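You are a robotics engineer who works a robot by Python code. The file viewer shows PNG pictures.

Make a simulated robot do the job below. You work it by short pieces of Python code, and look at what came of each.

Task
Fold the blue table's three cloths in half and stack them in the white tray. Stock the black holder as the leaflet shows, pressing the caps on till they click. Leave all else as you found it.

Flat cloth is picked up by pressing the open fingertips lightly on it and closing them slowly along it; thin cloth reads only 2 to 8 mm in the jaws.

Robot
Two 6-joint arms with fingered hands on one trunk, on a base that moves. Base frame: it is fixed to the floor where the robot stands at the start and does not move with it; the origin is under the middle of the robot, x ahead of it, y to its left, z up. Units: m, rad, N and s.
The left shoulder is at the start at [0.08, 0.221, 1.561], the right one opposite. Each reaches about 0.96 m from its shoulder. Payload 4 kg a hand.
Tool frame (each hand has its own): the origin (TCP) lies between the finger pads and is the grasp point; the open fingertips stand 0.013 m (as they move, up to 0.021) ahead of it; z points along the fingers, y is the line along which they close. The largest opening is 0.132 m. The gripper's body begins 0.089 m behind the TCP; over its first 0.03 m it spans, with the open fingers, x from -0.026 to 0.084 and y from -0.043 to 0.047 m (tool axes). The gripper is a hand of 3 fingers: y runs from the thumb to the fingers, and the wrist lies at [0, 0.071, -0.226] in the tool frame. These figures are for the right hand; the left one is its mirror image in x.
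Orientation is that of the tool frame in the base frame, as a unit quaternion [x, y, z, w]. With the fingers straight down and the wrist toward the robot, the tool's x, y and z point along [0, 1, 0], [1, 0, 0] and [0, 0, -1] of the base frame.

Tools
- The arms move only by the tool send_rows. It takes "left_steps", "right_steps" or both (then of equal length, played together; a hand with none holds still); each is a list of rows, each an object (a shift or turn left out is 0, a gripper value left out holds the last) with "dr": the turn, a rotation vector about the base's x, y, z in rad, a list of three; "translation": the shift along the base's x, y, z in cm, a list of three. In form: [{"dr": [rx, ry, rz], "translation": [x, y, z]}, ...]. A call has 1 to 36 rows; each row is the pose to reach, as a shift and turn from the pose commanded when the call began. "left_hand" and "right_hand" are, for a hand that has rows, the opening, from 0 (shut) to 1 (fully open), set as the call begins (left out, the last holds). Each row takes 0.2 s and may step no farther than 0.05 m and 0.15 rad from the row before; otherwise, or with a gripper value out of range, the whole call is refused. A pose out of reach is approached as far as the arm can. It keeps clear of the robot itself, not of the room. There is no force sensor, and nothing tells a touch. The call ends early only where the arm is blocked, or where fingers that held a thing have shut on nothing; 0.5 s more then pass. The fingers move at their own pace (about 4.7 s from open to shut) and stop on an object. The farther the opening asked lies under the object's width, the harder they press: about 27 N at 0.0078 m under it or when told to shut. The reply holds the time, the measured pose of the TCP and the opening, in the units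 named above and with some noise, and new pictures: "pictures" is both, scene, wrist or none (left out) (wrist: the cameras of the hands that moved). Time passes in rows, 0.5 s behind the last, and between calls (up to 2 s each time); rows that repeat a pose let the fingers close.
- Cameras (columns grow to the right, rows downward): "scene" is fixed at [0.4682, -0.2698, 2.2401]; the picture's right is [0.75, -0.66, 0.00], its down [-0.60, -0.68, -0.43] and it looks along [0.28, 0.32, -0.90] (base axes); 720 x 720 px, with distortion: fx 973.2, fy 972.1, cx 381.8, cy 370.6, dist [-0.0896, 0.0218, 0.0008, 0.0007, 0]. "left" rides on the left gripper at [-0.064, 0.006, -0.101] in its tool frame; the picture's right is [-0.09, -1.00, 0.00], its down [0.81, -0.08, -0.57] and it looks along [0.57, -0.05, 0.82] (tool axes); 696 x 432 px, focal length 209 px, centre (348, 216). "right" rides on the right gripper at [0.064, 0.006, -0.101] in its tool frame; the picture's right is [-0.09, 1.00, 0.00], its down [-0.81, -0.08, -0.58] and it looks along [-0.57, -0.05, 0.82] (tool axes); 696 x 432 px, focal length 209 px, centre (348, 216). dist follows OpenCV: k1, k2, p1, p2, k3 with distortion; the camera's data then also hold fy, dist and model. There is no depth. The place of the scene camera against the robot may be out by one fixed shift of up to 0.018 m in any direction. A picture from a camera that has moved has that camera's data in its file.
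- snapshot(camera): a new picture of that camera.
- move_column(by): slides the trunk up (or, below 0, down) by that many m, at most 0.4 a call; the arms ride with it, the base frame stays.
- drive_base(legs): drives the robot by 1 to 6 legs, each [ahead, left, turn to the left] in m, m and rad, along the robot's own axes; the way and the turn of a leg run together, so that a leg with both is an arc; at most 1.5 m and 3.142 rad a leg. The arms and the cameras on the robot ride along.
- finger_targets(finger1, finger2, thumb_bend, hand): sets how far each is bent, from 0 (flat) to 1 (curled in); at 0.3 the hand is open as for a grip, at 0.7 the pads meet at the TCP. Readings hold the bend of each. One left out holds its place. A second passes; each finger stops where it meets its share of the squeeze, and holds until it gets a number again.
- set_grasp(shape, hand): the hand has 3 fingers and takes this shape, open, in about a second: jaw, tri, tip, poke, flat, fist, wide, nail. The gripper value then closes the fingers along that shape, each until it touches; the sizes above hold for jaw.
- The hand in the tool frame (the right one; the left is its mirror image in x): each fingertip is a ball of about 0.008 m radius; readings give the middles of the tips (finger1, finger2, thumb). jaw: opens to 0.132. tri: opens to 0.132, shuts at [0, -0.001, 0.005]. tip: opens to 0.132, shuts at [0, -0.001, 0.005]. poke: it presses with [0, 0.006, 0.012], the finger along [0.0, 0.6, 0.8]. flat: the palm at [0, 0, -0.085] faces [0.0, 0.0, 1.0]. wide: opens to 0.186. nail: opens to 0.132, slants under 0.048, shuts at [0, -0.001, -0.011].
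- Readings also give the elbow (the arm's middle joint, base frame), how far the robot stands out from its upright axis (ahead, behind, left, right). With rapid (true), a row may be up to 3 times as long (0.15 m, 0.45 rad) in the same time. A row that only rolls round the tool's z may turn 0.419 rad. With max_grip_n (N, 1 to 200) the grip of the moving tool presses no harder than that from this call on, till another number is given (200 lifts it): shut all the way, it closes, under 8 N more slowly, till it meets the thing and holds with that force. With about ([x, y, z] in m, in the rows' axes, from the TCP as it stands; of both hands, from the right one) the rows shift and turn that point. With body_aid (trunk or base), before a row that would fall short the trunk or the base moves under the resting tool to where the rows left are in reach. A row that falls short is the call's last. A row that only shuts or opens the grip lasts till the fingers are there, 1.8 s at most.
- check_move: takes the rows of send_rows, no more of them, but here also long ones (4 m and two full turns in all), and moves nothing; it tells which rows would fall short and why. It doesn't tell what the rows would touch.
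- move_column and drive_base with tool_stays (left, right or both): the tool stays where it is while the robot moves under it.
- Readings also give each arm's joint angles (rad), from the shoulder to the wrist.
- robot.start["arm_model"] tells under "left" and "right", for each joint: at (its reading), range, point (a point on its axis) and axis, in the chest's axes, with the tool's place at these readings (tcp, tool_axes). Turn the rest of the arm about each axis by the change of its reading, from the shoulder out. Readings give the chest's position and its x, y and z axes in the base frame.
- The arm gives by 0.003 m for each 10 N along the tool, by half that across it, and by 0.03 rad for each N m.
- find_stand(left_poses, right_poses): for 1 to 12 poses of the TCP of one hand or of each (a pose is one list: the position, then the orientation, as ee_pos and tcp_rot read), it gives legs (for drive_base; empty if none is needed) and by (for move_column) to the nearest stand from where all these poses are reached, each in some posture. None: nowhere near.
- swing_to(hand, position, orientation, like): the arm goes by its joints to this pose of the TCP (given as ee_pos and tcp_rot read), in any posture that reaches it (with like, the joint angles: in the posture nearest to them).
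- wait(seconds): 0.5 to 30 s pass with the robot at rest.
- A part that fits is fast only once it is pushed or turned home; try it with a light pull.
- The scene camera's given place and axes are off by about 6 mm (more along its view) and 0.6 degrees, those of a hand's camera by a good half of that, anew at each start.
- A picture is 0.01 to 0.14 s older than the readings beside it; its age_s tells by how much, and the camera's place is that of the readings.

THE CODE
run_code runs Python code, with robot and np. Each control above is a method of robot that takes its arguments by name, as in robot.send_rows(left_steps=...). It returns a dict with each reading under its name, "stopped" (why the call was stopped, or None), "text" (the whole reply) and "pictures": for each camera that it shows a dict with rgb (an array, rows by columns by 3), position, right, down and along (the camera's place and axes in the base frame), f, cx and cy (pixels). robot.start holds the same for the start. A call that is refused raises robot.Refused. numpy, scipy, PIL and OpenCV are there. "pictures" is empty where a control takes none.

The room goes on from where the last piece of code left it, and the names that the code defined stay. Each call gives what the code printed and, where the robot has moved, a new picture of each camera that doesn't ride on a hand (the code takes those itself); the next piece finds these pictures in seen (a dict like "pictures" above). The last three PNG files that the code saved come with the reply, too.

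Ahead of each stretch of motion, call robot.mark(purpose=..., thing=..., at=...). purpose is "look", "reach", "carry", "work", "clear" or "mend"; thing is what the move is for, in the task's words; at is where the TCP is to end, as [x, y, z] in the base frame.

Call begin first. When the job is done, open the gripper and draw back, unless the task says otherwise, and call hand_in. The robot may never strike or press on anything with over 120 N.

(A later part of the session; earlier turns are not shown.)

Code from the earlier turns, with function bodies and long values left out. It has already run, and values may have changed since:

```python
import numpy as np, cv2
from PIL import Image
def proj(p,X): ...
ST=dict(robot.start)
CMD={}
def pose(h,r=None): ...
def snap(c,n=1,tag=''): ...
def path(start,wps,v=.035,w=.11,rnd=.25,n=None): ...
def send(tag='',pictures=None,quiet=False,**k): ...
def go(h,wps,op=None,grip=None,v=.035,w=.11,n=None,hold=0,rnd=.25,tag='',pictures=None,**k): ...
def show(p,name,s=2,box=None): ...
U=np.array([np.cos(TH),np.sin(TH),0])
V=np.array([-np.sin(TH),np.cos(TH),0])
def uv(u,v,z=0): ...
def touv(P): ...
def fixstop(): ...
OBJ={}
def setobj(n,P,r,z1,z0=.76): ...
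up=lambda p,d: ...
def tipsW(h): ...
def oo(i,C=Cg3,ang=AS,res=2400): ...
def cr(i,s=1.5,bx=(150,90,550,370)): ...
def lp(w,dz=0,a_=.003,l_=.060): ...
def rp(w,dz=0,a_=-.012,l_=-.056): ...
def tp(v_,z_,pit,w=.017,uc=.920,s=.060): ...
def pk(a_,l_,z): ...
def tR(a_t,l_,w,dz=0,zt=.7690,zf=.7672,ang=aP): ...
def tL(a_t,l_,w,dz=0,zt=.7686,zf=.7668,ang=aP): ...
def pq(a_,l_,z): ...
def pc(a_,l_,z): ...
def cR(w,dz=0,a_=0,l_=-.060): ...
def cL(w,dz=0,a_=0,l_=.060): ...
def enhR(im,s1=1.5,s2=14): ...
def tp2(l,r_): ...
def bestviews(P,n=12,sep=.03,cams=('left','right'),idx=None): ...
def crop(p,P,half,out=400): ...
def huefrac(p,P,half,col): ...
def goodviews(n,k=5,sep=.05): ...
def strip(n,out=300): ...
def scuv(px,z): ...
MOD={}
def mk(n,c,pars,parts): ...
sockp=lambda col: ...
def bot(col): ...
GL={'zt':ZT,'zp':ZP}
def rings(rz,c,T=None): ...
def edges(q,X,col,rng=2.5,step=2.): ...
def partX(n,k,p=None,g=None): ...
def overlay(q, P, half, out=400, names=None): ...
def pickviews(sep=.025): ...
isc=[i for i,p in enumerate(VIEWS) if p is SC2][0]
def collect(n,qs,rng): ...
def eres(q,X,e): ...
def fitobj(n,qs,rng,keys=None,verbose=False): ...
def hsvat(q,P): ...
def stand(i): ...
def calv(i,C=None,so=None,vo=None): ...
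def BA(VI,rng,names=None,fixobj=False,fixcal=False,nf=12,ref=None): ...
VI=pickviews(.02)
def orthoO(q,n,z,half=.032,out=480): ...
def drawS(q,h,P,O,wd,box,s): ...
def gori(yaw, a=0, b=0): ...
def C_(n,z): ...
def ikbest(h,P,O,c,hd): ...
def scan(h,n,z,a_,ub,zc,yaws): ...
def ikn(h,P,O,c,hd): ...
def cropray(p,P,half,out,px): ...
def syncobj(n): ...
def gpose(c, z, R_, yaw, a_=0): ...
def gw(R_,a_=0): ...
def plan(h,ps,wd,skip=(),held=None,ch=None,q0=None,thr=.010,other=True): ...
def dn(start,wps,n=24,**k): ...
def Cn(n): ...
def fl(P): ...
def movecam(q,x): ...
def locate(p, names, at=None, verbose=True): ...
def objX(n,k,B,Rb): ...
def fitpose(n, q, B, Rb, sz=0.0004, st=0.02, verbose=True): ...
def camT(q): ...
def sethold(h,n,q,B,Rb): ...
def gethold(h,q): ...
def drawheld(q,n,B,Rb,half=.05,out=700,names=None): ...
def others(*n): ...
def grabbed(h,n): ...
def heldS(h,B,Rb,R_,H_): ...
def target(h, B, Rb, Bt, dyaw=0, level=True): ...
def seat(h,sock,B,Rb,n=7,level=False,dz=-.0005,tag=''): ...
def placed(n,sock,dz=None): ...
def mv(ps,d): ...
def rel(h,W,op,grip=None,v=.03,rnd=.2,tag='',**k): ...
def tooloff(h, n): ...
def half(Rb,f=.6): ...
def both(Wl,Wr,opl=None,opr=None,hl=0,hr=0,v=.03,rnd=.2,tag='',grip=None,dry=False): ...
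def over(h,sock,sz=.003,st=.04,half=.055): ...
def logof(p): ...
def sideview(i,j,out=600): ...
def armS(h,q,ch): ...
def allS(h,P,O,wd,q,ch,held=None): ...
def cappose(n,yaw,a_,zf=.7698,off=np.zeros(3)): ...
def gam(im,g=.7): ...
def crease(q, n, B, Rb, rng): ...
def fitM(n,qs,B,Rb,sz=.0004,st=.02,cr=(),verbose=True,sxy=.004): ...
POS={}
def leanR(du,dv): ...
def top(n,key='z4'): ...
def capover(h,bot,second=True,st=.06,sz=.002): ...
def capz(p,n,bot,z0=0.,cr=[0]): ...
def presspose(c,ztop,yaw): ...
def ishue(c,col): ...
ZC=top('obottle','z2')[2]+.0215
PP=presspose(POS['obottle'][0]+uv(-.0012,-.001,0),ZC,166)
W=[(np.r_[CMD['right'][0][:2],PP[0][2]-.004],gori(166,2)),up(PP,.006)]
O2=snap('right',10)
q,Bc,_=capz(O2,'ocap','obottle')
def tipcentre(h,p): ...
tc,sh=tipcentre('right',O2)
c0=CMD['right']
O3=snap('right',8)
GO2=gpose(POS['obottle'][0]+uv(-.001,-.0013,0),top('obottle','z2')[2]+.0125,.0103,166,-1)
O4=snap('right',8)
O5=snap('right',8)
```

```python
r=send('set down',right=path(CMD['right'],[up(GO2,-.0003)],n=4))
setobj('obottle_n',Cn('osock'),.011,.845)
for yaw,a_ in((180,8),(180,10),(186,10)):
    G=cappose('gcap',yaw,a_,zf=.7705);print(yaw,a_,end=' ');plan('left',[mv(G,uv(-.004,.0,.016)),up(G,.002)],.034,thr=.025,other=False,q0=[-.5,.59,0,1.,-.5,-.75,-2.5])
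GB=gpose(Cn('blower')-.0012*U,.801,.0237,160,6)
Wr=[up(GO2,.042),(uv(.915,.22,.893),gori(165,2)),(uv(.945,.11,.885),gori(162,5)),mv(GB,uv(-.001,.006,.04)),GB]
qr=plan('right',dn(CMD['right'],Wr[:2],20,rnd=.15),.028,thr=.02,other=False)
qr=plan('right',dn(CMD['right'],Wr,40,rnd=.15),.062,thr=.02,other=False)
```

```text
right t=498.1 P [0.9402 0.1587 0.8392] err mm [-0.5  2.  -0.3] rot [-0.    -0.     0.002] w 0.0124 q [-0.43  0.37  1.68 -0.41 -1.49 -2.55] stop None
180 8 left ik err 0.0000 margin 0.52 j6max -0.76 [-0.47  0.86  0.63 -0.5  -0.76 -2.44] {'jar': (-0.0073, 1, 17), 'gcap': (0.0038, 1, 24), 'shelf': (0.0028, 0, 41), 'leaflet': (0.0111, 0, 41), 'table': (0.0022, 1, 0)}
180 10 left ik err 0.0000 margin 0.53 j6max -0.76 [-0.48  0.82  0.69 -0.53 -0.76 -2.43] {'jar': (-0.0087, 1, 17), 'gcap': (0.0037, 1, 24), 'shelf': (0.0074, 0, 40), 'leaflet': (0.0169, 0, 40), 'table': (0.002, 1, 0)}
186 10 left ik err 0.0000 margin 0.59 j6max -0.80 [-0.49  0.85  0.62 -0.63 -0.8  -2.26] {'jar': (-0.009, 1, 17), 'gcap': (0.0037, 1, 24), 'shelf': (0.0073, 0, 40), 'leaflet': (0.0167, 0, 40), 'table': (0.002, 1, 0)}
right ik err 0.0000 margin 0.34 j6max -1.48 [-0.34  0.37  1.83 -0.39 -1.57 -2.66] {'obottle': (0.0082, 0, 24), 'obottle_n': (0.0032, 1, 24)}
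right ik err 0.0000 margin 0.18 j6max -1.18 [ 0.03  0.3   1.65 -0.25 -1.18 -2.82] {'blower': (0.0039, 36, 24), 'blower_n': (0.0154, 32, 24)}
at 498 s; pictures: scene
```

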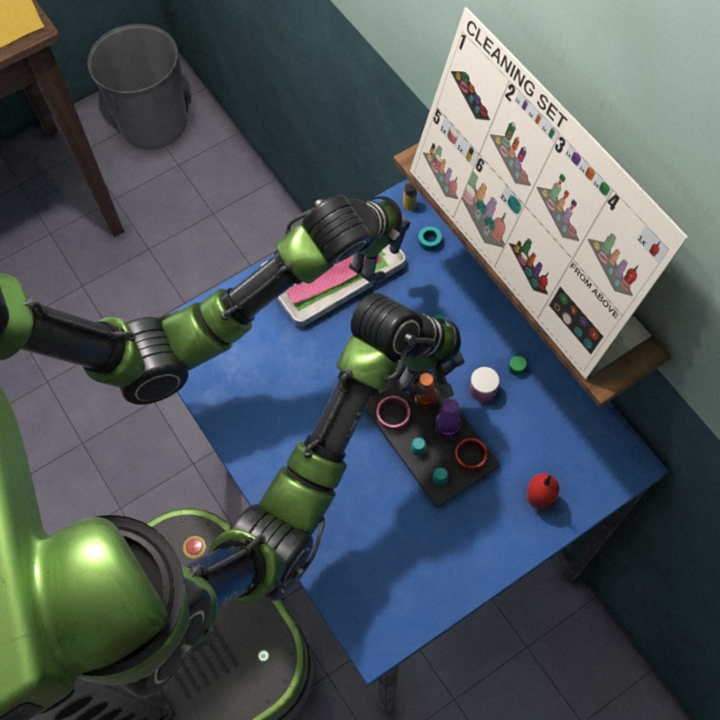

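```python
def gpose2(c,R_,yaw,a_,b_=0,zlow=.7698):
    O=gori(yaw,a_,b_);w=gw(R_,a_)-.003;dt=R_+.008;df=np.sqrt(dt**2-.012**2);yax=(dt-df)/2-.0004
    P=np.array([c[0],c[1],0])-O@np.array([0,yax,.0045]);T=np.array([[.012,w/2+.0085,.005],[-.012,w/2+.0085,.005],[0,-w/2-.0085,.004]])@O.T
    P[2]=zlow-T[:,2].min();return (P,O),T[:,2]+P[2]
import io,contextlib
def quiet(*a,**k):
    f=io.StringIO()
    with contextlib.redirect_stdout(f): plan(*a,**k)
    return f.getvalue().strip()
for h,q0,yaws in(('left',[-.5,.8,0,.7,-.9,-1.,-1.9],(210,220,230)),('right',[-.3,.6,0,1.,-.9,-1.,-1.9],(150,140,130))):
    for yaw in yaws:
        for a_,b_ in((10,0),(13,0),(8,8),(8,-8)):
            G,zs=gpose2(Cn('gcap'),.0135,yaw,a_,b_);print(yaw,a_,b_,zs.round(4),quiet(h,[mv(G,uv(-.002,0,.016)),up(G,.002)],.034,thr=.02,other=False,q0=q0,skip=('gcap','table')))
```

```text
210 10 0 [0.7698 0.7698 0.7772] left ik err 0.0109 margin 0.18 j6max -0.95 [-0.53  1.06  0.21 -0.93 -0.95 -1.65] {'jar': (-0.0064, 1, 17), 'shelf': (-0.0007, 0, 41), 'leaflet': (0.008, 0, 41)}
210 13 0 [0.7698 0.7698 0.7792] left ik err 0.0088 margin 0.18 j6max -0.96 [-0.55  1.05  0.21 -1.   -0.96 -1.6 ] {'jar': (-0.007, 1, 17), 'shelf': (0.008, 0, 41), 'leaflet': (0.0165, 0, 41)}
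210 8 8 [0.7731 0.7698 0.7775] left ik err 0.0000 margin 0.44 j6max -0.97 [-0.51  0.93  0.48 -0.79 -0.97 -1.74] {'jar': (-0.0082, 1, 17), 'shelf': (0.005, 0, 41), 'leaflet': (0.0132, 0, 41)}
210 8 -8 [0.7698 0.7731 0.7775] left ik err 0.0292 margin 0.18 j6max -1.00 [-0.54  1.07  0.21 -0.91 -1.   -1.74] {'jar': (-0.0015, 1, 16), 'shelf': (-0.0152, 0, 41), 'leaflet': (-0.0058, 0, 41)}
220 10 0 [0.7698 0.7698 0.7772] left ik err 0.0218 margin 0.18 j6max -1.06 [-0.54  1.06  0.21 -0.94 -1.06 -1.52] {'jar': (0.0013, 1, 17), 'shelf': (-0.0065, 0, 41), 'leaflet': (0.0026, 0, 41)}
220 13 0 [0.7698 0.7698 0.7792] left ik err 0.0209 margin 0.18 j6max -1.07 [-0.56  1.06  0.21 -1.   -1.07 -1.48] {'jar': (0.0011, 1, 17), 'shelf': (0.0012, 0, 41), 'leaflet': (0.0101, 0, 41)}
220 8 8 [0.7731 0.7698 0.7775] left ik err 0.0044 margin 0.18 j6max -1.00 [-0.52  1.06  0.21 -0.9  -1.   -1.46] {'jar': (-0.0022, 1, 17), 'shelf': (0.0025, 0, 41), 'leaflet': (0.0108, 0, 41)}
220 8 -8 [0.7698 0.7731 0.7775] left ik err 0.0402 margin 0.18 j6max -1.10 [-0.54  1.08  0.21 -0.91 -1.1  -1.62] {'jar': (0.0043, 0, 15), 'shelf': (-0.0239, 0, 42), 'leaflet': (-0.0167, 0, 42)}
230 10 0 [0.7698 0.7698 0.7772] left ik err 0.0331 margin 0.18 j6max -1.16 [-0.55  1.07  0.21 -0.93 -1.16 -1.39] {'jar': (0.009, 0, 15), 'shelf': (-0.0124, 0, 41), 'leaflet': (-0.0045, 0, 42)}
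230 13 0 [0.7698 0.7698 0.7792] left ik err 0.0333 margin 0.18 j6max -1.17 [-0.56  1.06  0.21 -0.98 -1.17 -1.37] {'jar': (0.009, 0, 15), 'shelf': (-0.0062, 0, 41), 'leaflet': (0.0031, 0, 41)}
230 8 8 [0.7731 0.7698 0.7775] left ik err 0.0145 margin 0.18 j6max -1.11 [-0.53  1.07  0.21 -0.9  -1.11 -1.33] {'jar': (0.0061, 1, 17), 'shelf': (-0.0017, 0, 41), 'leaflet': (0.0068, 0, 41)}
230 8 -8 [0.7698 0.7731 0.7775] left ik err 0.0511 margin 0.18 j6max -1.19 [-0.54  1.08  0.21 -0.88 -1.19 -1.5 ] {'jar': (0.011, 0, 14), 'shelf': (-0.0343, 0, 42), 'leaflet': (-0.026, 0, 42)}
150 10 0 [0.7698 0.7698 0.7772] right ik err 0.0000 margin 0.85 j6max -1.07 [-0.33  0.71  0.89 -0.73 -1.07 -2.09] {'jar': (-0.0075, 1, 5), 'shelf': (-0.0007, 0, 41), 'leaflet': (0.008, 0, 41)}
150 13 0 [0.7698 0.7698 0.7792] right ik err 0.0000 margin 0.89 j6max -1.06 [-0.35  0.68  0.92 -0.78 -1.06 -2.06] {'jar': (-0.0082, 1, 5), 'shelf': (0.008, 0, 41), 'leaflet': (0.0165, 0, 41)}
150 8 8 [0.7731 0.7698 0.7775] right ik err 0.0000 margin 0.60 j6max -1.10 [-0.36  0.85  0.63 -0.79 -1.1  -2.08] {'jar': (-0.0025, 1, 4), 'shelf': (-0.0152, 0, 41), 'leaflet': (-0.0083, 1, 48)}
150 8 -8 [0.7698 0.7731 0.7775] right ik err 0.0000 margin 0.86 j6max -1.03 [-0.29  0.64  1.02 -0.6  -1.03 -2.11] {'jar': (-0.0083, 1, 5), 'shelf': (0.005, 0, 41), 'leaflet': (0.0132, 0, 41)}
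140 10 0 [0.7698 0.7698 0.7772] right ik err 0.0000 margin 0.72 j6max -1.16 [-0.35  0.78  0.76 -0.81 -1.16 -1.89] {'jar': (-0.0001, 1, 5), 'shelf': (-0.0065, 0, 41), 'leaflet': (0.0026, 0, 41)}
140 13 0 [0.7698 0.7698 0.7792] right ik err 0.0000 margin 0.75 j6max -1.16 [-0.37  0.76  0.78 -0.87 -1.16 -1.86] {'jar': (-0.0003, 1, 5), 'shelf': (0.0012, 0, 41), 'leaflet': (0.0101, 0, 41)}
140 8 8 [0.7731 0.7698 0.7775] right ik err 0.0001 margin 0.18 j6max -1.10 [-0.36  1.06  0.21 -0.9  -1.1  -1.77] {'jar': (0.0033, 0, 3), 'shelf': (-0.0306, 1, 48), 'leaflet': (-0.0256, 1, 48)}
140 8 -8 [0.7698 0.7731 0.7775] right ik err 0.0000 margin 0.84 j6max -1.13 [-0.32  0.68  0.94 -0.71 -1.13 -1.91] {'jar': (-0.0034, 1, 5), 'shelf': (0.0025, 0, 41), 'leaflet': (0.0108, 0, 41)}
130 10 0 [0.7698 0.7698 0.7772] right ik err 0.0000 margin 0.52 j6max -1.24 [-0.36  0.89  0.56 -0.87 -1.24 -1.68] {'jar': (0.0077, 0, 3), 'shelf': (-0.0162, 1, 48), 'leaflet': (-0.0112, 1, 48)}
130 13 0 [0.7698 0.7698 0.7792] right ik err 0.0000 margin 0.54 j6max -1.25 [-0.38  0.87  0.57 -0.93 -1.25 -1.66] {'jar': (0.0077, 0, 3), 'shelf': (-0.009, 1, 48), 'leaflet': (-0.004, 1, 48)}
130 8 8 [0.7731 0.7698 0.7775] right ik err 0.0114 margin 0.18 j6max -1.19 [-0.37  1.07  0.21 -0.9  -1.19 -1.65] {'jar': (0.0099, 0, 3), 'shelf': (-0.0343, 0, 42), 'leaflet': (-0.0309, 0, 48)}
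130 8 -8 [0.7698 0.7731 0.7775] right ik err 0.0000 margin 0.74 j6max -1.23 [-0.34  0.74  0.84 -0.78 -1.23 -1.72] {'jar': (0.0047, 1, 5), 'shelf': (-0.0017, 0, 41), 'leaflet': (0.0068, 0, 41)}
at 498 s; pictures: none, as the robot has not moved
```

```python
for yaw in(130,122,114):
    for a_,b_ in((9,-12),(6,-16),(8,-16),(4,-20),(6,-20)):
        G,zs=gpose2(Cn('gcap'),.0135,yaw,a_,b_);print(yaw,a_,b_,zs.round(4),quiet('right',[mv(G,uv(-.004,0,.016)),up(G,.002)],.034,thr=.025,other=False,q0=[-.3,.6,0,1.,-.9,-1.,-1.9],skip=('gcap','table','leaflet')))
```

```text
130 9 -12 [0.7698 0.7748 0.7789] right ik err 0.0000 margin 0.76 j6max -1.20 [-0.33  0.68  0.94 -0.79 -1.2  -1.7 ] {'jar': (0.003, 1, 5), 'shelf': (0.0116, 0, 41)}
130 6 -16 [0.7698 0.7764 0.7777] right ik err 0.0000 margin 0.80 j6max -1.17 [-0.31  0.63  1.02 -0.7  -1.17 -1.72] {'jar': (0.0007, 1, 5), 'shelf': (0.0145, 0, 40)}
130 8 -16 [0.7698 0.7764 0.779 ] right ik err 0.0000 margin 0.80 j6max -1.17 [-0.32  0.63  1.02 -0.75 -1.17 -1.69] {'jar': (0.0011, 1, 5), 'shelf': (0.0177, 0, 40)}
130 4 -20 [0.7698 0.778  0.7772] right ik err 0.0000 margin 0.83 j6max -1.13 [-0.28  0.59  1.09 -0.64 -1.13 -1.72] {'jar': (-0.0014, 1, 5), 'shelf': (0.0198, 0, 40)}
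130 6 -20 [0.7698 0.778  0.7784] right ik err 0.0000 margin 0.83 j6max -1.13 [-0.3   0.59  1.09 -0.69 -1.13 -1.69] {'jar': (-0.001, 1, 5), 'shelf': (0.0229, 0, 40)}
122 9 -12 [0.7698 0.7748 0.7789] right ik err 0.0000 margin 0.68 j6max -1.29 [-0.35  0.73  0.85 -0.84 -1.29 -1.55] {'jar': (0.0099, 0, 4), 'shelf': (0.0075, 0, 41)}
122 6 -16 [0.7698 0.7764 0.7777] right ik err 0.0000 margin 0.71 j6max -1.26 [-0.33  0.67  0.96 -0.77 -1.26 -1.57] {'jar': (0.0076, 1, 5), 'shelf': (0.0131, 0, 41)}
122 8 -16 [0.7698 0.7764 0.779 ] right ik err 0.0000 margin 0.71 j6max -1.26 [-0.34  0.67  0.95 -0.81 -1.26 -1.55] {'jar': (0.0082, 1, 5), 'shelf': (0.0165, 0, 41)}
122 4 -20 [0.7698 0.778  0.7772] right ik err 0.0000 margin 0.75 j6max -1.22 [-0.31  0.62  1.04 -0.71 -1.22 -1.57] {'jar': (0.0052, 1, 5), 'shelf': (0.0204, 0, 40)}
122 6 -20 [0.7698 0.778  0.7784] right ik err 0.0000 margin 0.74 j6max -1.23 [-0.32  0.62  1.04 -0.76 -1.23 -1.55] {'jar': (0.0059, 1, 5), 'shelf': (0.023, 0, 40)}
114 9 -12 [0.7698 0.7748 0.7789] right ik err 0.0000 margin 0.60 j6max -1.37 [-0.36  0.79  0.73 -0.87 -1.37 -1.41] {'jar': (0.016, 0, 2), 'shelf': (-0.0009, 1, 48)}
114 6 -16 [0.7698 0.7764 0.7777] right ik err 0.0000 margin 0.62 j6max -1.34 [-0.34  0.72  0.87 -0.81 -1.34 -1.43] {'jar': (0.0146, 0, 4), 'shelf': (0.0097, 0, 41)}
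114 8 -16 [0.7698 0.7764 0.779 ] right ik err 0.0000 margin 0.62 j6max -1.35 [-0.36  0.72  0.86 -0.85 -1.35 -1.4 ] {'jar': (0.015, 0, 4), 'shelf': (0.0122, 0, 41)}
114 4 -20 [0.7698 0.778  0.7772] right ik err 0.0000 margin 0.66 j6max -1.31 [-0.33  0.66  0.97 -0.77 -1.31 -1.43] {'jar': (0.0122, 1, 5), 'shelf': (0.0191, 0, 41)}
114 6 -20 [0.7698 0.778  0.7784] right ik err 0.0000 margin 0.65 j6max -1.32 [-0.34  0.66  0.96 -0.81 -1.32 -1.4 ] {'jar': (0.0131, 1, 5), 'shelf': (0.0215, 0, 41)}
at 498 s; pictures: none, as the robot has not moved
```

```python
a=snap('left',6);qa,_=locate(a,['ring1','jar','gcap','ysock','ksock','ring2'])
Q2={i:calv(i) for i in VI+[isc]};Q2['a']=qa;Q2['a2']=qa;Q2['a3']=qa
for n in('vial','ring2'): fitobj(n,Q2,2.5);fitobj(n,Q2,1.5,verbose=True);syncobj(n)
P=C_('vial',.795);im=overlay(qa,P,.045,800,['vial']);w=proj(qa,P)[0];sc_=800/(2*qa['f']*.045/((P-qa['position'])@qa['along']))
for r_,z_ in((.009,.7955),(.0105,.803),(.0112,.8135)):
    z=(proj(qa,rings([(r_,z_)],Cn('vial')))-w)*sc_+400;cv2.polylines(im,[(z*16).astype(np.int32)],True,(0,255,255),1,cv2.LINE_AA,4)
Image.fromarray(im).save('g.png')
GGC,zs=gpose2(Cn('gcap')-.0012*U,.0135,116,5,-17,.7700);print(zs)
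Wr=[up(GO2,.040),(uv(.955,.262,.89),gori(148,2,-5)),(uv(1.03,.24,.84),gori(122,5,-15)),mv(GGC,uv(-.003,0,.02)),up(GGC,.002)]
plan('right',dn(CMD['right'],Wr,50,rnd=.15),.036,thr=.02,other=False)
```

```text
cam corr at tcp (u,v,z) mm [0.13 0.02 0.04] rot mrad [ 0.3 -0.1 -1.3] n 251 med 0.13
vial {'u': 1.1129, 'v': 0.5988, 'R': 0.0116, 'z1': 0.7954} views 24 med 0.31
ring2 {'u': 1.096, 'v': 0.5154, 'R': 0.0196, 'zt': 0.7805} views 27 med 0.19
[0.77   0.777  0.7775]
right ik err 0.0000 margin 0.42 j6max -1.32 [-0.33  0.69  0.93 -0.78 -1.32 -1.47] {'jar': (0.0055, 43, 0), 'gcap': (0.0042, 49, 24), 'obottle': (0.0107, 0, 24), 'obottle_n': (0.0072, 0, 24), 'shelf': (0.0067, 40, 45), 'leaflet': (0.0157, 40, 45), 'table': (0.0026, 50, 0)}
at 498 s; pictures: g.png
```

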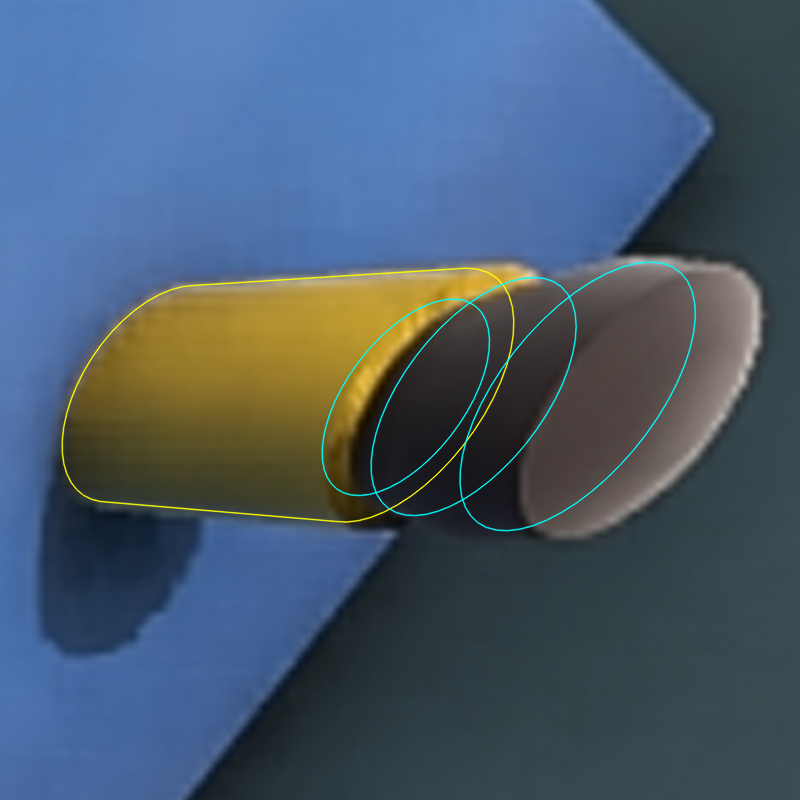

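```python
MOD['vial']['p']['z1']=.7975;setobj('vial',Cn('vial'),.0118,.827)
Wr=[up(GO2,.040),(uv(.955,.266,.888),gori(148,2,-6)),(uv(1.036,.246,.832),gori(120,6,-21)),mv(GGC,uv(0,.001,.018)),up(GGC,.002)]
qr=plan('right',dn(CMD['right'],Wr,50,rnd=.12),.036,thr=.02,other=False)
GV_=gpose(Cn('vial'),.7925,.0116,212,13)
HV=mv(GV_,uv(-.035,-.012,.062))
Wl=[(uv(1.0,.53,.872),gori(204,12)),HV]
ql=plan('left',dn(CMD['left'],Wl,30),.036,thr=.025,other=False)
plan('left',dn(HV,[mv(GV_,uv(-.006,-.003,.042)),GV_],20),.036,thr=.025,other=False,q0=ql)
both(Wl,Wr,hl=1,hr=1,v=.026,rnd=.12,dry=True)
```

```text
right ik err 0.0000 margin 0.42 j6max -1.32 [-0.33  0.69  0.93 -0.78 -1.32 -1.47] {'jar': (0.0083, 43, 0), 'gcap': (0.0041, 49, 24), 'obottle': (0.0107, 0, 24), 'obottle_n': (0.0072, 1, 24), 'shelf': (0.0126, 47, 41), 'table': (0.0026, 50, 0)}
left ik err 0.0000 margin 0.25 j6max -1.09 [-0.    0.61  1.27 -0.49 -1.09 -2.54] {'vial': (0.0238, 30, 24), 'shelf': (-0.0263, 24, 38), 'leaflet': (-0.0077, 24, 45)}
left ik err 0.0000 margin 0.46 j6max -0.86 [ 0.01  0.72  0.91 -0.57 -0.86 -2.4 ] {'vial': (0.0004, 11, 24), 'shelf': (-0.0316, 10, 41), 'leaflet': (-0.0115, 17, 48), 'wall': (0.0171, 20, 31), 'brL': (0.0247, 9, 45), 'table': (0.0173, 20, 0)}
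rows 16 gap between arms (np.float64(0.041), 0)
at 498 s; pictures: none, as the robot has not moved
```

```python
for yaw in(200,208,216):
    for a_,b_ in((14,8),(18,8),(10,14),(14,14),(8,20)):
        G,zs=gpose2(Cn('vial'),.0116,yaw,a_,b_,.7875);print(yaw,a_,b_,zs.round(4),quiet('left',[G,up(G,.012)],.036,thr=.03,other=False,q0=[0,.7,0,.9,-.5,-.9,-2.4],skip=('vial','table','leaflet')))
```

```text
200 14 8 [0.7908 0.7875 0.7981] left ik err 0.0000 margin 0.24 j6max -0.74 [ 0.1   0.64  1.07 -0.17 -0.77 -2.76] {'shelf': (0.0055, 1, 48), 'wall': (0.0176, 1, 31), 'tray': (0.022, 0, 17)}
200 18 8 [0.7908 0.7875 0.8005] left ik err 0.0000 margin 0.28 j6max -0.69 [ 0.09  0.59  1.13 -0.22 -0.72 -2.73] {'shelf': (0.0121, 1, 41), 'wall': (0.0202, 0, 27), 'tray': (0.0196, 0, 17)}
200 10 14 [0.7933 0.7875 0.7969] left ik err 0.0000 margin 0.18 j6max -0.76 [ 0.14  0.67  1.03 -0.   -0.8  -2.82] {'shelf': (0.0134, 1, 48), 'wall': (0.0156, 1, 31), 'tray': (0.0236, 0, 16)}
200 14 14 [0.7933 0.7875 0.7991] left ik err 0.0000 margin 0.21 j6max -0.72 [ 0.13  0.62  1.09 -0.04 -0.75 -2.79] {'shelf': (0.0195, 1, 48), 'wall': (0.0192, 1, 27), 'tray': (0.0211, 0, 17)}
200 8 20 [0.7957 0.7875 0.7968] left ik err 0.0000 margin 0.12 j6max -0.76 [ 0.18  0.68  1.    0.15 -0.8  -2.87] {'wall': (0.0155, 1, 31), 'tray': (0.0237, 0, 16)}
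208 14 8 [0.7908 0.7875 0.7981] left ik err 0.0000 margin 0.47 j6max -0.78 [ 0.07  0.64  1.06 -0.35 -0.81 -2.53] {'shelf': (-0.0004, 1, 41), 'wall': (0.0208, 0, 31), 'tray': (0.0228, 0, 17)}
208 18 8 [0.7908 0.7875 0.8005] left ik err 0.0000 margin 0.52 j6max -0.74 [ 0.06  0.6   1.12 -0.42 -0.77 -2.48] {'shelf': (0.0001, 1, 41), 'wall': (0.0228, 1, 27), 'tray': (0.0205, 0, 17)}
208 10 14 [0.7933 0.7875 0.7969] left ik err 0.0000 margin 0.41 j6max -0.79 [ 0.11  0.66  1.04 -0.18 -0.82 -2.6 ] {'shelf': (0.0041, 1, 48), 'wall': (0.0198, 1, 31), 'tray': (0.024, 0, 17)}
208 14 14 [0.7933 0.7875 0.7991] left ik err 0.0000 margin 0.45 j6max -0.75 [ 0.1   0.61  1.1  -0.24 -0.78 -2.55] {'shelf': (0.0123, 1, 48), 'wall': (0.0222, 1, 27), 'tray': (0.0217, 0, 17)}
208 8 20 [0.7957 0.7875 0.7968] left ik err 0.0000 margin 0.36 j6max -0.77 [ 0.15  0.66  1.04 -0.03 -0.81 -2.64] {'shelf': (0.0213, 0, 48), 'wall': (0.0204, 0, 27), 'tray': (0.0238, 0, 17)}
216 14 8 [0.7908 0.7875 0.7981] left ik err 0.0000 margin 0.68 j6max -0.84 [ 0.04  0.66  1.03 -0.51 -0.87 -2.32] {'ring2': (0.029, 0, 2), 'shelf': (-0.0119, 1, 41), 'wall': (0.0241, 1, 27), 'tray': (0.0245, 0, 17)}
216 18 8 [0.7908 0.7875 0.8005] left ik err 0.0000 margin 0.73 j6max -0.81 [ 0.02  0.62  1.08 -0.59 -0.84 -2.27] {'ring2': (0.0277, 0, 3), 'shelf': (-0.0107, 1, 41), 'wall': (0.0259, 0, 27), 'tray': (0.0224, 0, 17)}
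216 10 14 [0.7933 0.7875 0.7969] left ik err 0.0000 margin 0.62 j6max -0.83 [ 0.08  0.66  1.04 -0.35 -0.87 -2.38] {'shelf': (-0.0025, 1, 48), 'wall': (0.0239, 1, 27), 'tray': (0.0252, 0, 17)}
216 14 14 [0.7933 0.7875 0.7991] left ik err 0.0000 margin 0.68 j6max -0.80 [ 0.07  0.62  1.1  -0.42 -0.83 -2.33] {'shelf': (0.0056, 1, 41), 'wall': (0.0258, 1, 27), 'tray': (0.0231, 0, 17)}
216 8 20 [0.7957 0.7875 0.7968] left ik err 0.0000 margin 0.58 j6max -0.81 [ 0.12  0.64  1.07 -0.21 -0.84 -2.42] {'shelf': (0.0118, 1, 48), 'wall': (0.0244, 1, 27), 'tray': (0.0246, 0, 17)}
at 498 s; pictures: none, as the robot has not moved
```

```python
GV_,zs=gpose2(Cn('vial'),.0116,204,13,16,.7875);print(zs)
HV=mv(GV_,uv(-.075,.004,.052))
Wl=[(uv(.985,.56,.862),gori(201,13,10)),HV]
ql=plan('left',dn(CMD['left'],Wl,30,rnd=.12),.036,thr=.025,other=False)
plan('left',dn(HV,[mv(GV_,uv(-.012,.002,.048)),up(GV_,.02),GV_],30),.036,thr=.025,other=False,q0=ql)
```

```text
[0.7941 0.7875 0.7989]
left ik err 0.0000 margin 0.25 j6max -1.01 [ 0.16  0.42  1.54 -0.05 -1.01 -2.74] {}
left ik err 0.0000 margin 0.26 j6max -0.73 [ 0.13  0.62  1.06 -0.09 -0.73 -2.68] {'vial': (0.0012, 21, 24), 'shelf': (0.019, 30, 48), 'wall': (0.0205, 30, 27), 'tray': (0.0215, 30, 17), 'table': (0.0166, 30, 12)}
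at 498 s; pictures: none, as the robot has not moved
```

```python
robot.mark(purpose='reach',thing='green cap',at=fl(GGC[0]))
r=both(Wl,Wr,opl=.038/.132,opr=.036/.132,grip=200,hl=1,hr=1,v=.022,rnd=.12,tag='to gcap');fixstop()
x,q,B=tooloff('right','gcap');show(gam(q['rgb'],.75),'q',2)
print([(touv(t).round(4).tolist(),round(t[2],4)) for t in tipsW('right')])
```

```text
rows 17 gap between arms (np.float64(0.041), 0)
left t=503.7 P [1.1036 0.4728 0.85  ] err mm [-0.6  0.5 -1.1] rot [ 0.007  0.002 -0.001] w 0.038 q [ 0.16  0.41  1.57 -0.05 -1.02 -2.74] stop None
right t=503.7 P [1.0888 0.1003 0.781 ] err mm [-0.7  1.5 -0.8] rot [-0.002  0.001  0.001] w 0.0368 q [-0.34  0.66  0.97 -0.78 -1.33 -1.48] stop None
cam corr at tcp (u,v,z) mm [ 0.65  0.4  -0.28] rot mrad [ 1.7  0.9 -2.6] n 110 med 0.27
gcap base [1.0713 0.2335] 0.7608 shift mm [ 0.24  0.25 -0.03] lean (u,v) deg [0. 0.] n 34 med 0.13
axis in tool mm [-0.9 -0.6  4.5]
[([1.0482, 0.251], np.float64(0.7697)), ([1.0697, 0.2617], np.float64(0.7767)), ([1.0809, 0.2093], np.float64(0.7791))]
at 504 s; pictures: scene, q.png
```

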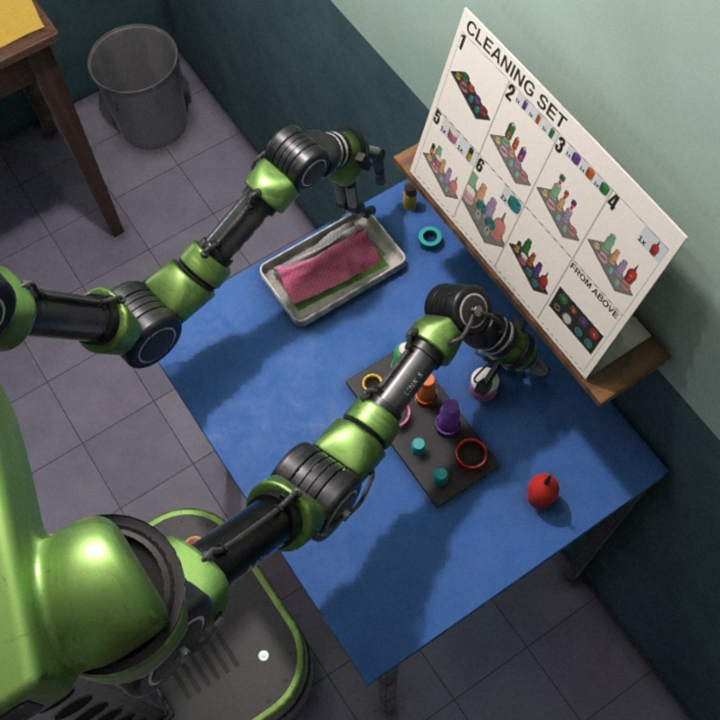

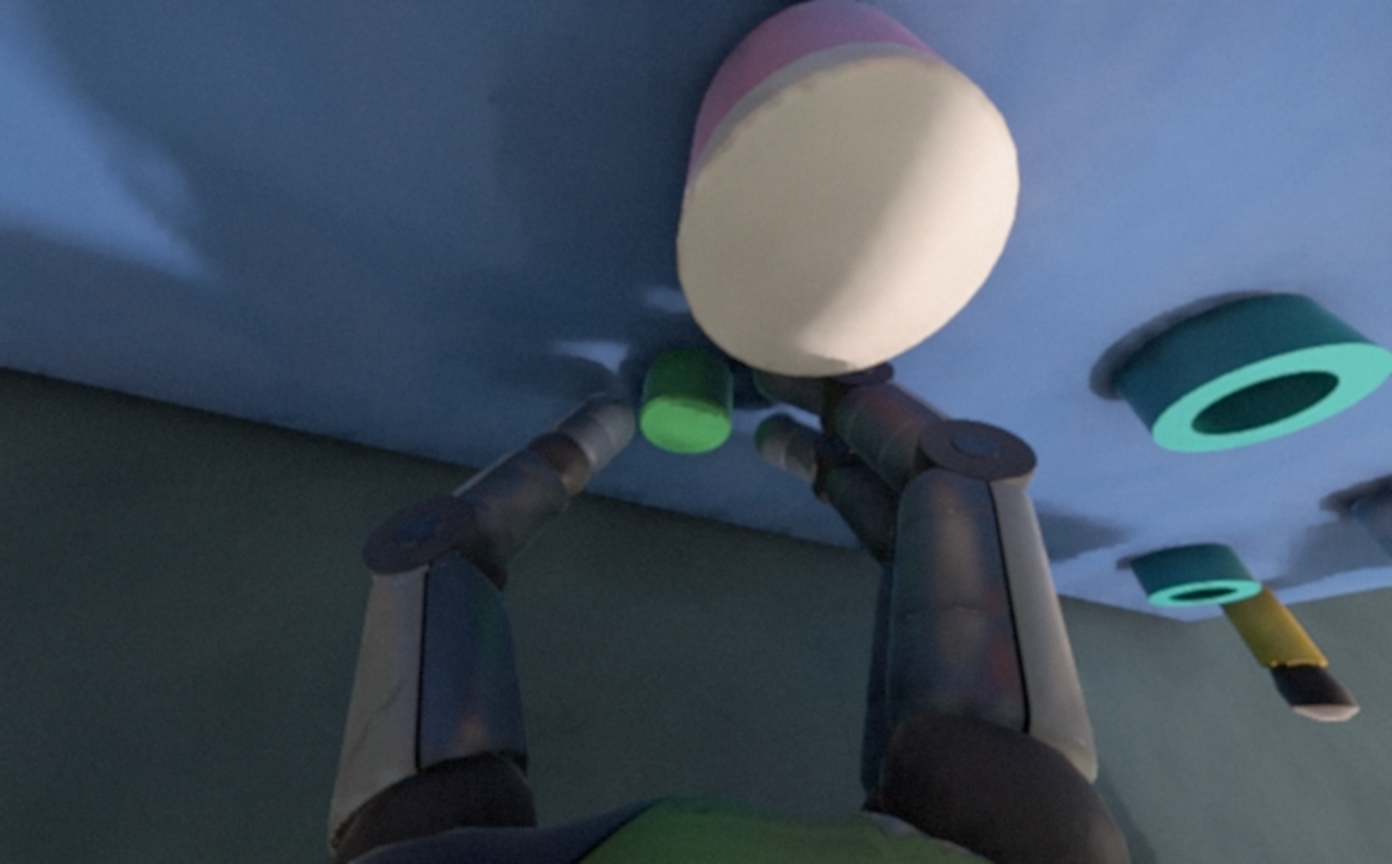

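```python
O=CMD['right'][1];d=O[:,0]*-.0009+O[:,1]*-.0019;d[2]=-.0008;c0=mv(CMD['right'],d)
r=send('close gcap',right=[c0]*5,right_hand=0,max_grip_n=8);print(ST['right_fingertips'])
p=snap('right',8);q,sh=locate(p,others('gcap'));B,Rb=fitM('gcap',[q],C_('gcap',GL['zt']+.0005),np.eye(3),sz=.001,st=.08,cr=[0])
Image.fromarray(gam(drawheld(q,'gcap',B,Rb,.035,800))).save('g.png')
sethold('right','gcap',q,B,Rb);MOD['gcap']['gone']=True;OBJ.pop('gcap',None)
HS=heldS('right',B,Rb,.0135,.02)
for dy in(20,35):
    TG=target('right',B,Rb,top('gbottle')+[0,0,.005]-.0008*U,dy)
    W=[mv(CMD['right'],uv(0,.002,.012)),mv(CMD['right'],uv(-.022,.022,.04)),(uv(.985,.305,.88),gori(116+dy*.6,5,-17)),mv(TG,uv(.012,-.004,.022)),TG]
    plan('right',dn(CMD['right'],W,50,rnd=.12),.02,held=HS,thr=.02)
```

```text
right t=505.3 P [1.0901 0.0979 0.7804] err mm [-0.8  0.6 -0.6] rot [-0.002  0.001  0.001] w 0.022 q [-0.34  0.67  0.96 -0.78 -1.33 -1.48] stop None
[[0.0124, 0.0189, 0.0055], [-0.0116, 0.0192, 0.005], [0.0005, -0.0184, 0.0038]]
cam corr at tcp (u,v,z) mm [ 0.53  0.16 -0.25] rot mrad [ 1.3  0.8 -2.9] n 107 med 0.26
gcap base [1.0705 0.2346] 0.7612 shift mm [-0.59  1.33 -0.19] lean (u,v) deg [-1.6  2. ] n [25] [] med 0.24
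right ik err 0.0000 margin 0.36 j6max -1.31 [-0.55  0.4   1.73 -0.65 -1.64 -1.91] {'jar': (0.0103, 0, 6), 'gbottle': (0.0159, 50, 46), 'gbottle_n': (-0.0009, 50, 46), 'shelf': (0.0088, 15, 45), 'leaflet': (0.0182, 16, 45), 'table': (-0.0058, 0, 46)}
right ik err 0.0000 margin 0.48 j6max -1.31 [-0.5   0.37  1.77 -0.49 -1.51 -2.13] {'jar': (0.0103, 0, 6), 'gbottle': (0.0159, 50, 46), 'gbottle_n': (-0.0009, 50, 46), 'shelf': (0.0091, 14, 45), 'leaflet': (0.0185, 14, 45), 'table': (-0.0058, 0, 46)}
at 505 s; pictures: scene, g.png
```

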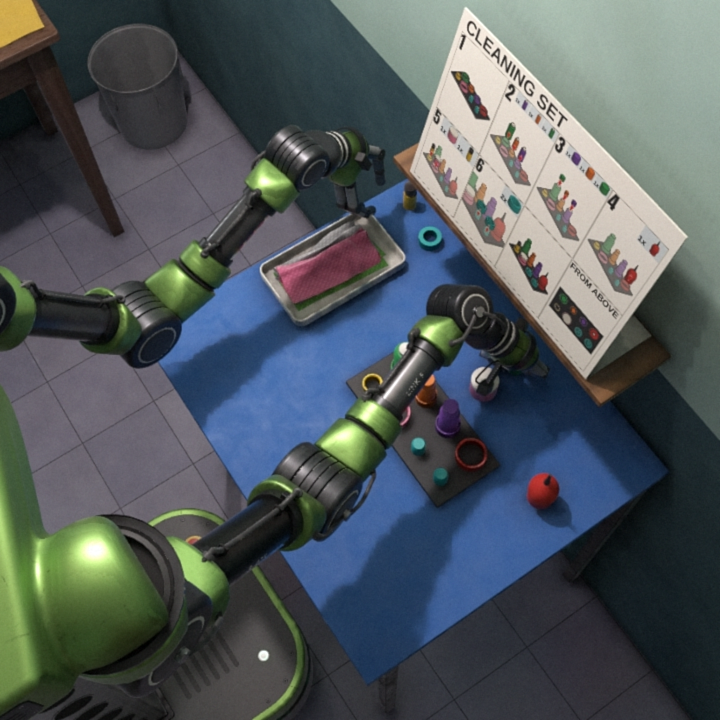

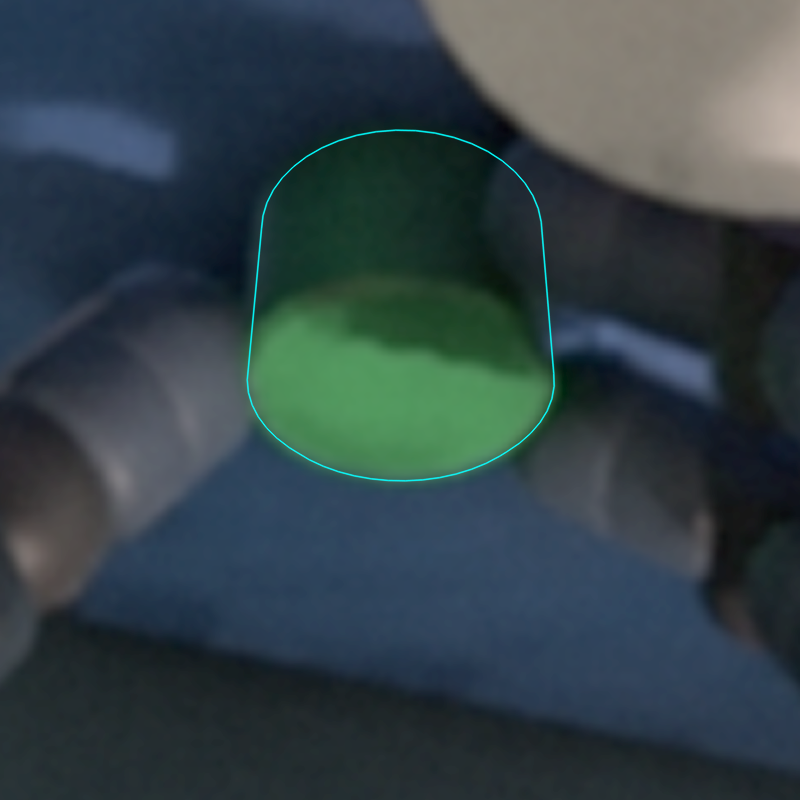

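```python
dy=38
TG=target('right',B,Rb,top('gbottle')+[0,0,.005]-.0008*U,dy)
W=[mv(CMD['right'],uv(-.001,.002,.012)),mv(CMD['right'],uv(-.027,.024,.04)),(uv(.98,.305,.88),gori(116+dy*.6,5,-17)),mv(TG,uv(.012,-.004,.022)),TG]
plan('right',dn(CMD['right'],W,50,rnd=.12),.02,held=HS,thr=.02)
robot.mark(purpose='carry',thing='green cap',at=fl(TG[0]-[0,0,.019]))
r=go('right',W,v=.022,rnd=.12,tag='carry gcap');print(ST['right_fingertips'])
qs,B,Rb=capover('right','gbottle',second=False,sz=.0015)
```

```text
right ik err 0.0000 margin 0.50 j6max -1.31 [-0.49  0.36  1.78 -0.45 -1.49 -2.18] {'jar': (0.0103, 0, 6), 'gbottle': (0.0159, 50, 46), 'gbottle_n': (-0.0009, 50, 46), 'shelf': (0.0124, 13, 45), 'leaflet': (0.0193, 0, 52), 'table': (-0.0058, 0, 46)}
right t=508.5 P [0.9496 0.2149 0.8813] err mm [-0.6  1.1 -0.3] rot [-0.003 -0.     0.001] w 0.0204 q [-0.5   0.36  1.8  -0.46 -1.49 -2.18] stop None
[[0.012, 0.0174, 0.0062], [-0.0122, 0.0176, 0.0064], [0.0005, -0.0184, 0.0038]]
cam corr at tcp (u,v,z) mm [ 1.39  0.08 -0.3 ] rot mrad [-2.3 -2.9 -1. ] n 253 med 0.21
predicted off mm [0.16 1.78] z 0.8621 lean [-0.3  0.2]
gcap base [0.9143 0.3338] 0.862 shift mm [ 0.16 -0.16 -0.02] lean (u,v) deg [-1.4 -2.6] n [32] [10] med 0.36
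off mm [0.32 1.62] above shoulder mm 19.5
at 509 s; pictures: scene, g.png
```

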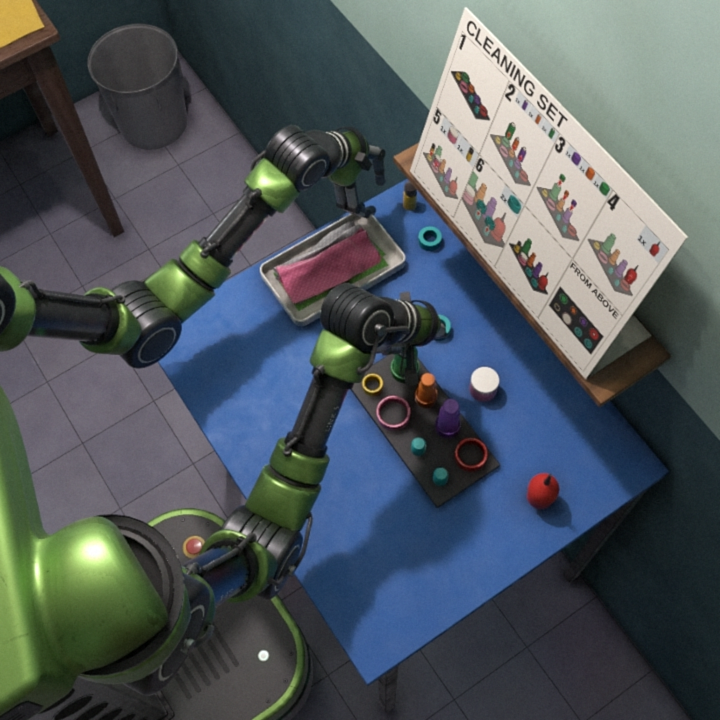

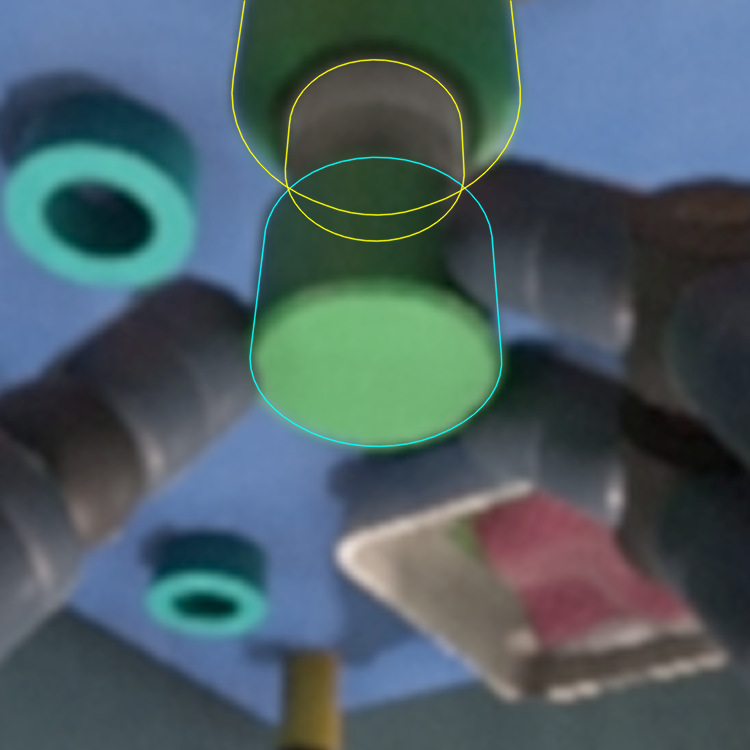

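```python
import inspect
print(B,Rb,touv(B)-touv(POS['gbottle'][0]),top('gbottle','z2'))
print({k:(touv(np.r_[v[0],0]).round(4),np.round(v[1:],4)) for k,v in OBJ.items()})
print(ST['right_width'],ST['left_width'])
```

```text
[0.9483 0.2191 0.862 ] [[ 0.7847 -0.6192 -0.03  ]
 [ 0.6179  0.7851 -0.0419]
 [ 0.0495  0.0143  0.9987]] [0.0003 0.0016] [0.9478 0.2175 0.8426]
{'gsock': (array([0.9136, 0.3318]), array([0.023 , 0.76  , 0.7866])), 'osock': (array([0.9133, 0.272 ]), array([0.0174, 0.76  , 0.7868])), 'psock': (array([0.9129, 0.2118]), array([0.0202, 0.76  , 0.7866])), 'rsock': (array([0.9125, 0.15  ]), array([0.0244, 0.76  , 0.7865])), 'ysock': (array([0.8528, 0.3373]), array([0.0161, 0.76  , 0.7867])), 'ksock': (array([0.8524, 0.2773]), array([0.0267, 0.76  , 0.7866])), 'peg1': (array([0.8519, 0.2074]), array([0.0113, 0.76  , 0.7944])), 'peg2': (array([0.8515, 0.1474]), array([0.0113, 0.76  , 0.7943])), 'blower': (array([0.9643, 0.0361]), array([0.024, 0.76 , 0.825])), 'blower_n': (array([0.9643, 0.0361]), array([0.008, 0.76 , 0.868])), 'jar': (array([1.0017, 0.2343]), array([0.0223, 0.76  , 0.8005])), 'vial': (array([1.1129, 0.5988]), array([0.0118, 0.76  , 0.827 ])), 'ring1': (array([1.0052, 0.3648]), array([0.0198, 0.76  , 0.7798])), 'ring2': (array([1.096 , 0.5154]), array([0.0196, 0.76  , 0.7805])), 'pbottle': (array([0.9129, 0.2118]), array([0.0159, 0.76  , 0.8301])), 'pbottle_n': (array([0.9129, 0.2118]), array([0.0125, 0.76  , 0.854 ])), 'obottle': (array([0.9133, 0.272 ]), array([0.0133, 0.76  , 0.82  ])), 'obottle_n': (array([0.9133, 0.272 ]), array([0.011, 0.76 , 0.845])), 'gbottle': (array([0.9136, 0.3318]), array([0.0188, 0.76  , 0.8398])), 'gbottle_n': (array([0.9136, 0.3318]), array([0.011 , 0.76  , 0.8566]))}
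0.0204 0.038
at 509 s; pictures: none, as the robot has not moved
```

View g.png

```text
The path g.png is not an absolute path, it should start with `/`. Maybe you meant /g.png?
```

```python
sh_=top('gbottle','z2')
T1=target('right',B,half(Rb),sh_+[0,0,.001],0,True)
T0=(np.r_[T1[0][:2],CMD['right'][0][2]-.002],T1[1])
print(touv(T1[0]),T1[0][2],touv(CMD['right'][0]),CMD['right'][0][2])
robot.mark(purpose='work',thing='green cap',at=[float(x) for x in T1[0]])
send(right=[T0]+path(T0,[T1],n=6))
qs,B,Rb=capover('right','gbottle',second=False)
```

```text
[0.9167 0.3277] 0.8632185559105239 [0.9168 0.3288] 0.8816085940606688
right t=510.1 P [0.9498 0.2139 0.8641] err mm [-0.2  1.2  0.9] rot [ 0.002 -0.002  0.002] w 0.0204 q [-0.5   0.35  1.75 -0.47 -1.47 -2.18] stop None
cam corr at tcp (u,v,z) mm [ 1.13  0.15 -0.37] rot mrad [-2.3 -3.5 -1.4] n 244 med 0.2
predicted off mm [0.08 0.48] z 0.8448 lean [0.5 1.4]
gcap base [0.9148 0.3335] 0.8443 shift mm [ 0.72  0.83 -0.56] lean (u,v) deg [-1.  -2.8] n [30] [6] med 0.37
off mm [0.81 1.31] above shoulder mm 1.7
at 510 s; pictures: scene, g.png
```

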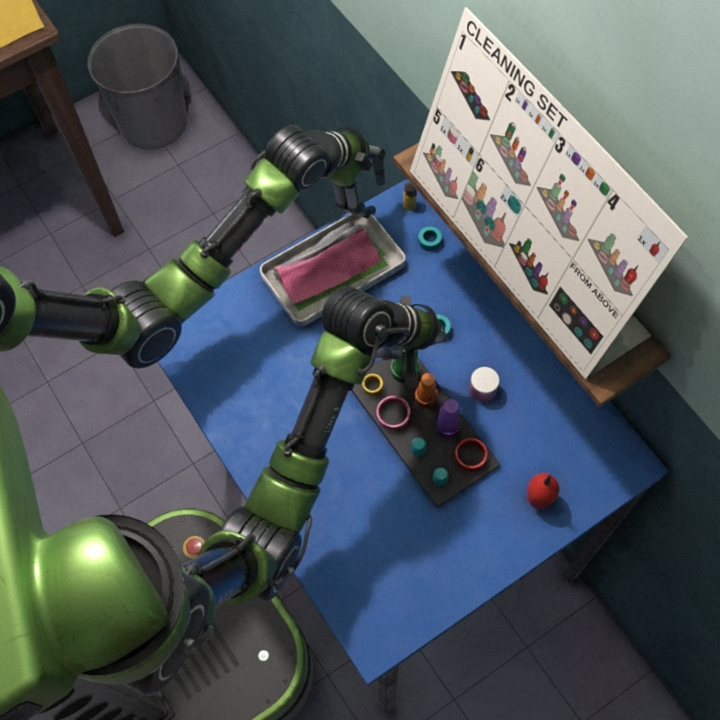

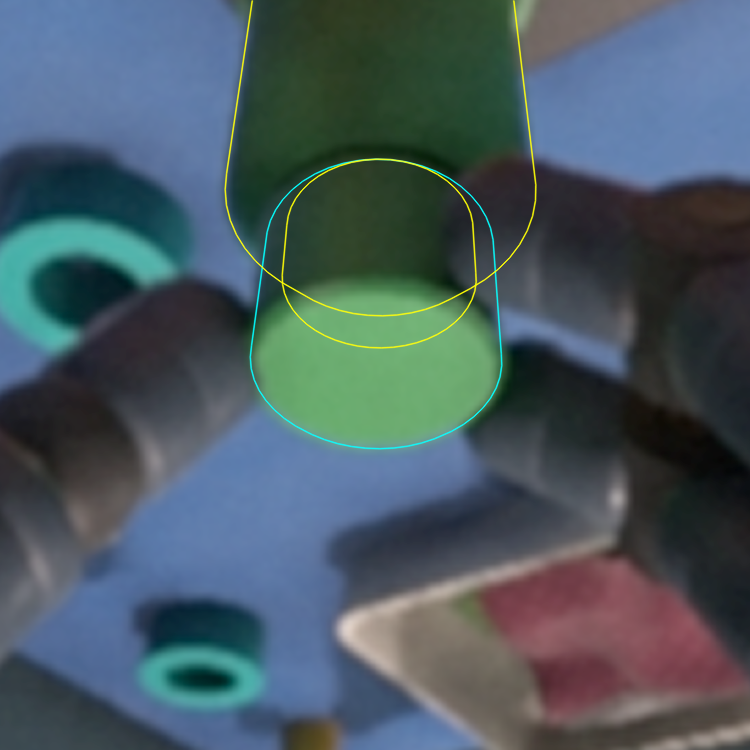

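```python
PP=presspose(POS['gbottle'][0]+uv(-.0010,-.0008,0), top('gbottle','z2')[2]+.0215, 166)
W=[up(CMD['right'],.012),up(PP,.006)]
plan('right',dn(CMD['right'],W),.031,skip=('gbottle_n',))
plan('right',dn(up(PP,.006),[PP],4),0.0,skip=('gbottle_n',))
print(PP[0],CMD['right'][0],MOD['gcap']['p'])
```

```text
right ik err 0.0000 margin 0.41 j6max -1.46 [-0.51  0.52  1.59 -0.43 -1.6  -2.5 ] {'gbottle': (0.007, 0, 0)}
right ik err 0.0000 margin 0.41 j6max -1.59 [-0.51  0.51  1.58 -0.43 -1.59 -2.5 ] {}
[0.9501 0.2155 0.8765] [0.95   0.2127 0.8632] {'u': 1.0710769999842158, 'v': 0.2332842319691671, 'R': 0.013468899122127115, 'zt': 0.7805979435715505}
at 510 s; pictures: none, as the robot has not moved
```

```python
robot.mark(purpose='work',thing='green cap',at=[float(x) for x in PP[0]])
rel('right',W,.031/.132,grip=200);fixstop()
print(ST['stopped'])
p=snap('right',4);q,sh=locate(p,others('gcap'))
```

```text
right t=512.7 P [0.9491 0.2164 0.882 ] err mm [-1.   0.9 -0.5] rot [ 0.004 -0.001  0.   ] w 0.0316 q [-0.52  0.5   1.61 -0.43 -1.61 -2.5 ] stop None
None
cam corr at tcp (u,v,z) mm [ 1.75  0.05 -0.39] rot mrad [-0.1 -2.9  0.6] n 295 med 0.24
at 513 s; pictures: scene
```

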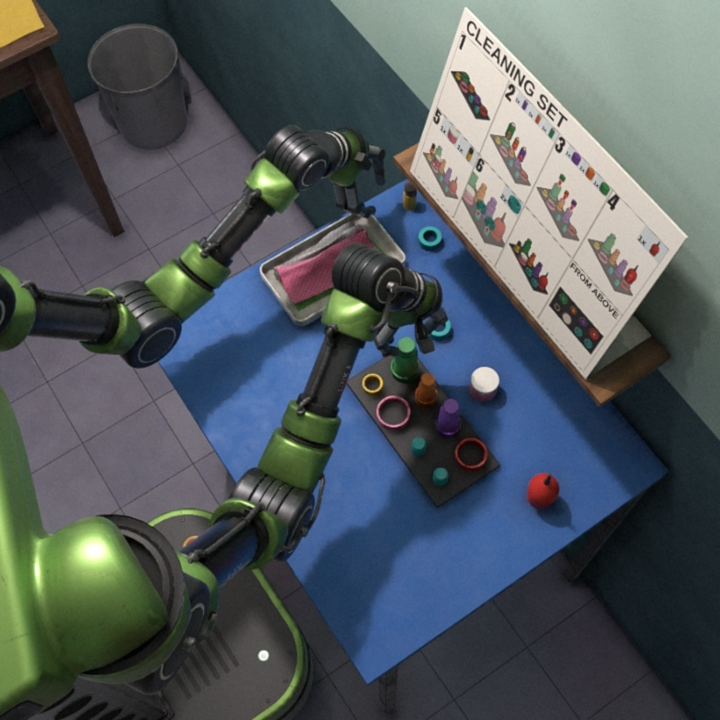

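```python
q,B,Rb=capz(p,'gcap','gbottle')
print(np.degrees([Rb[:,2]@U,Rb[:,2]@V]))
Image.fromarray(gam(drawheld(q,'gcap',B,Rb,.05,750),.8)).save('g.png')
```

```text
no edges
cap off [0. 0.] above shoulder 0.0 tcp z 0.882
[0. 0.]
at 513 s; pictures: g.png
```

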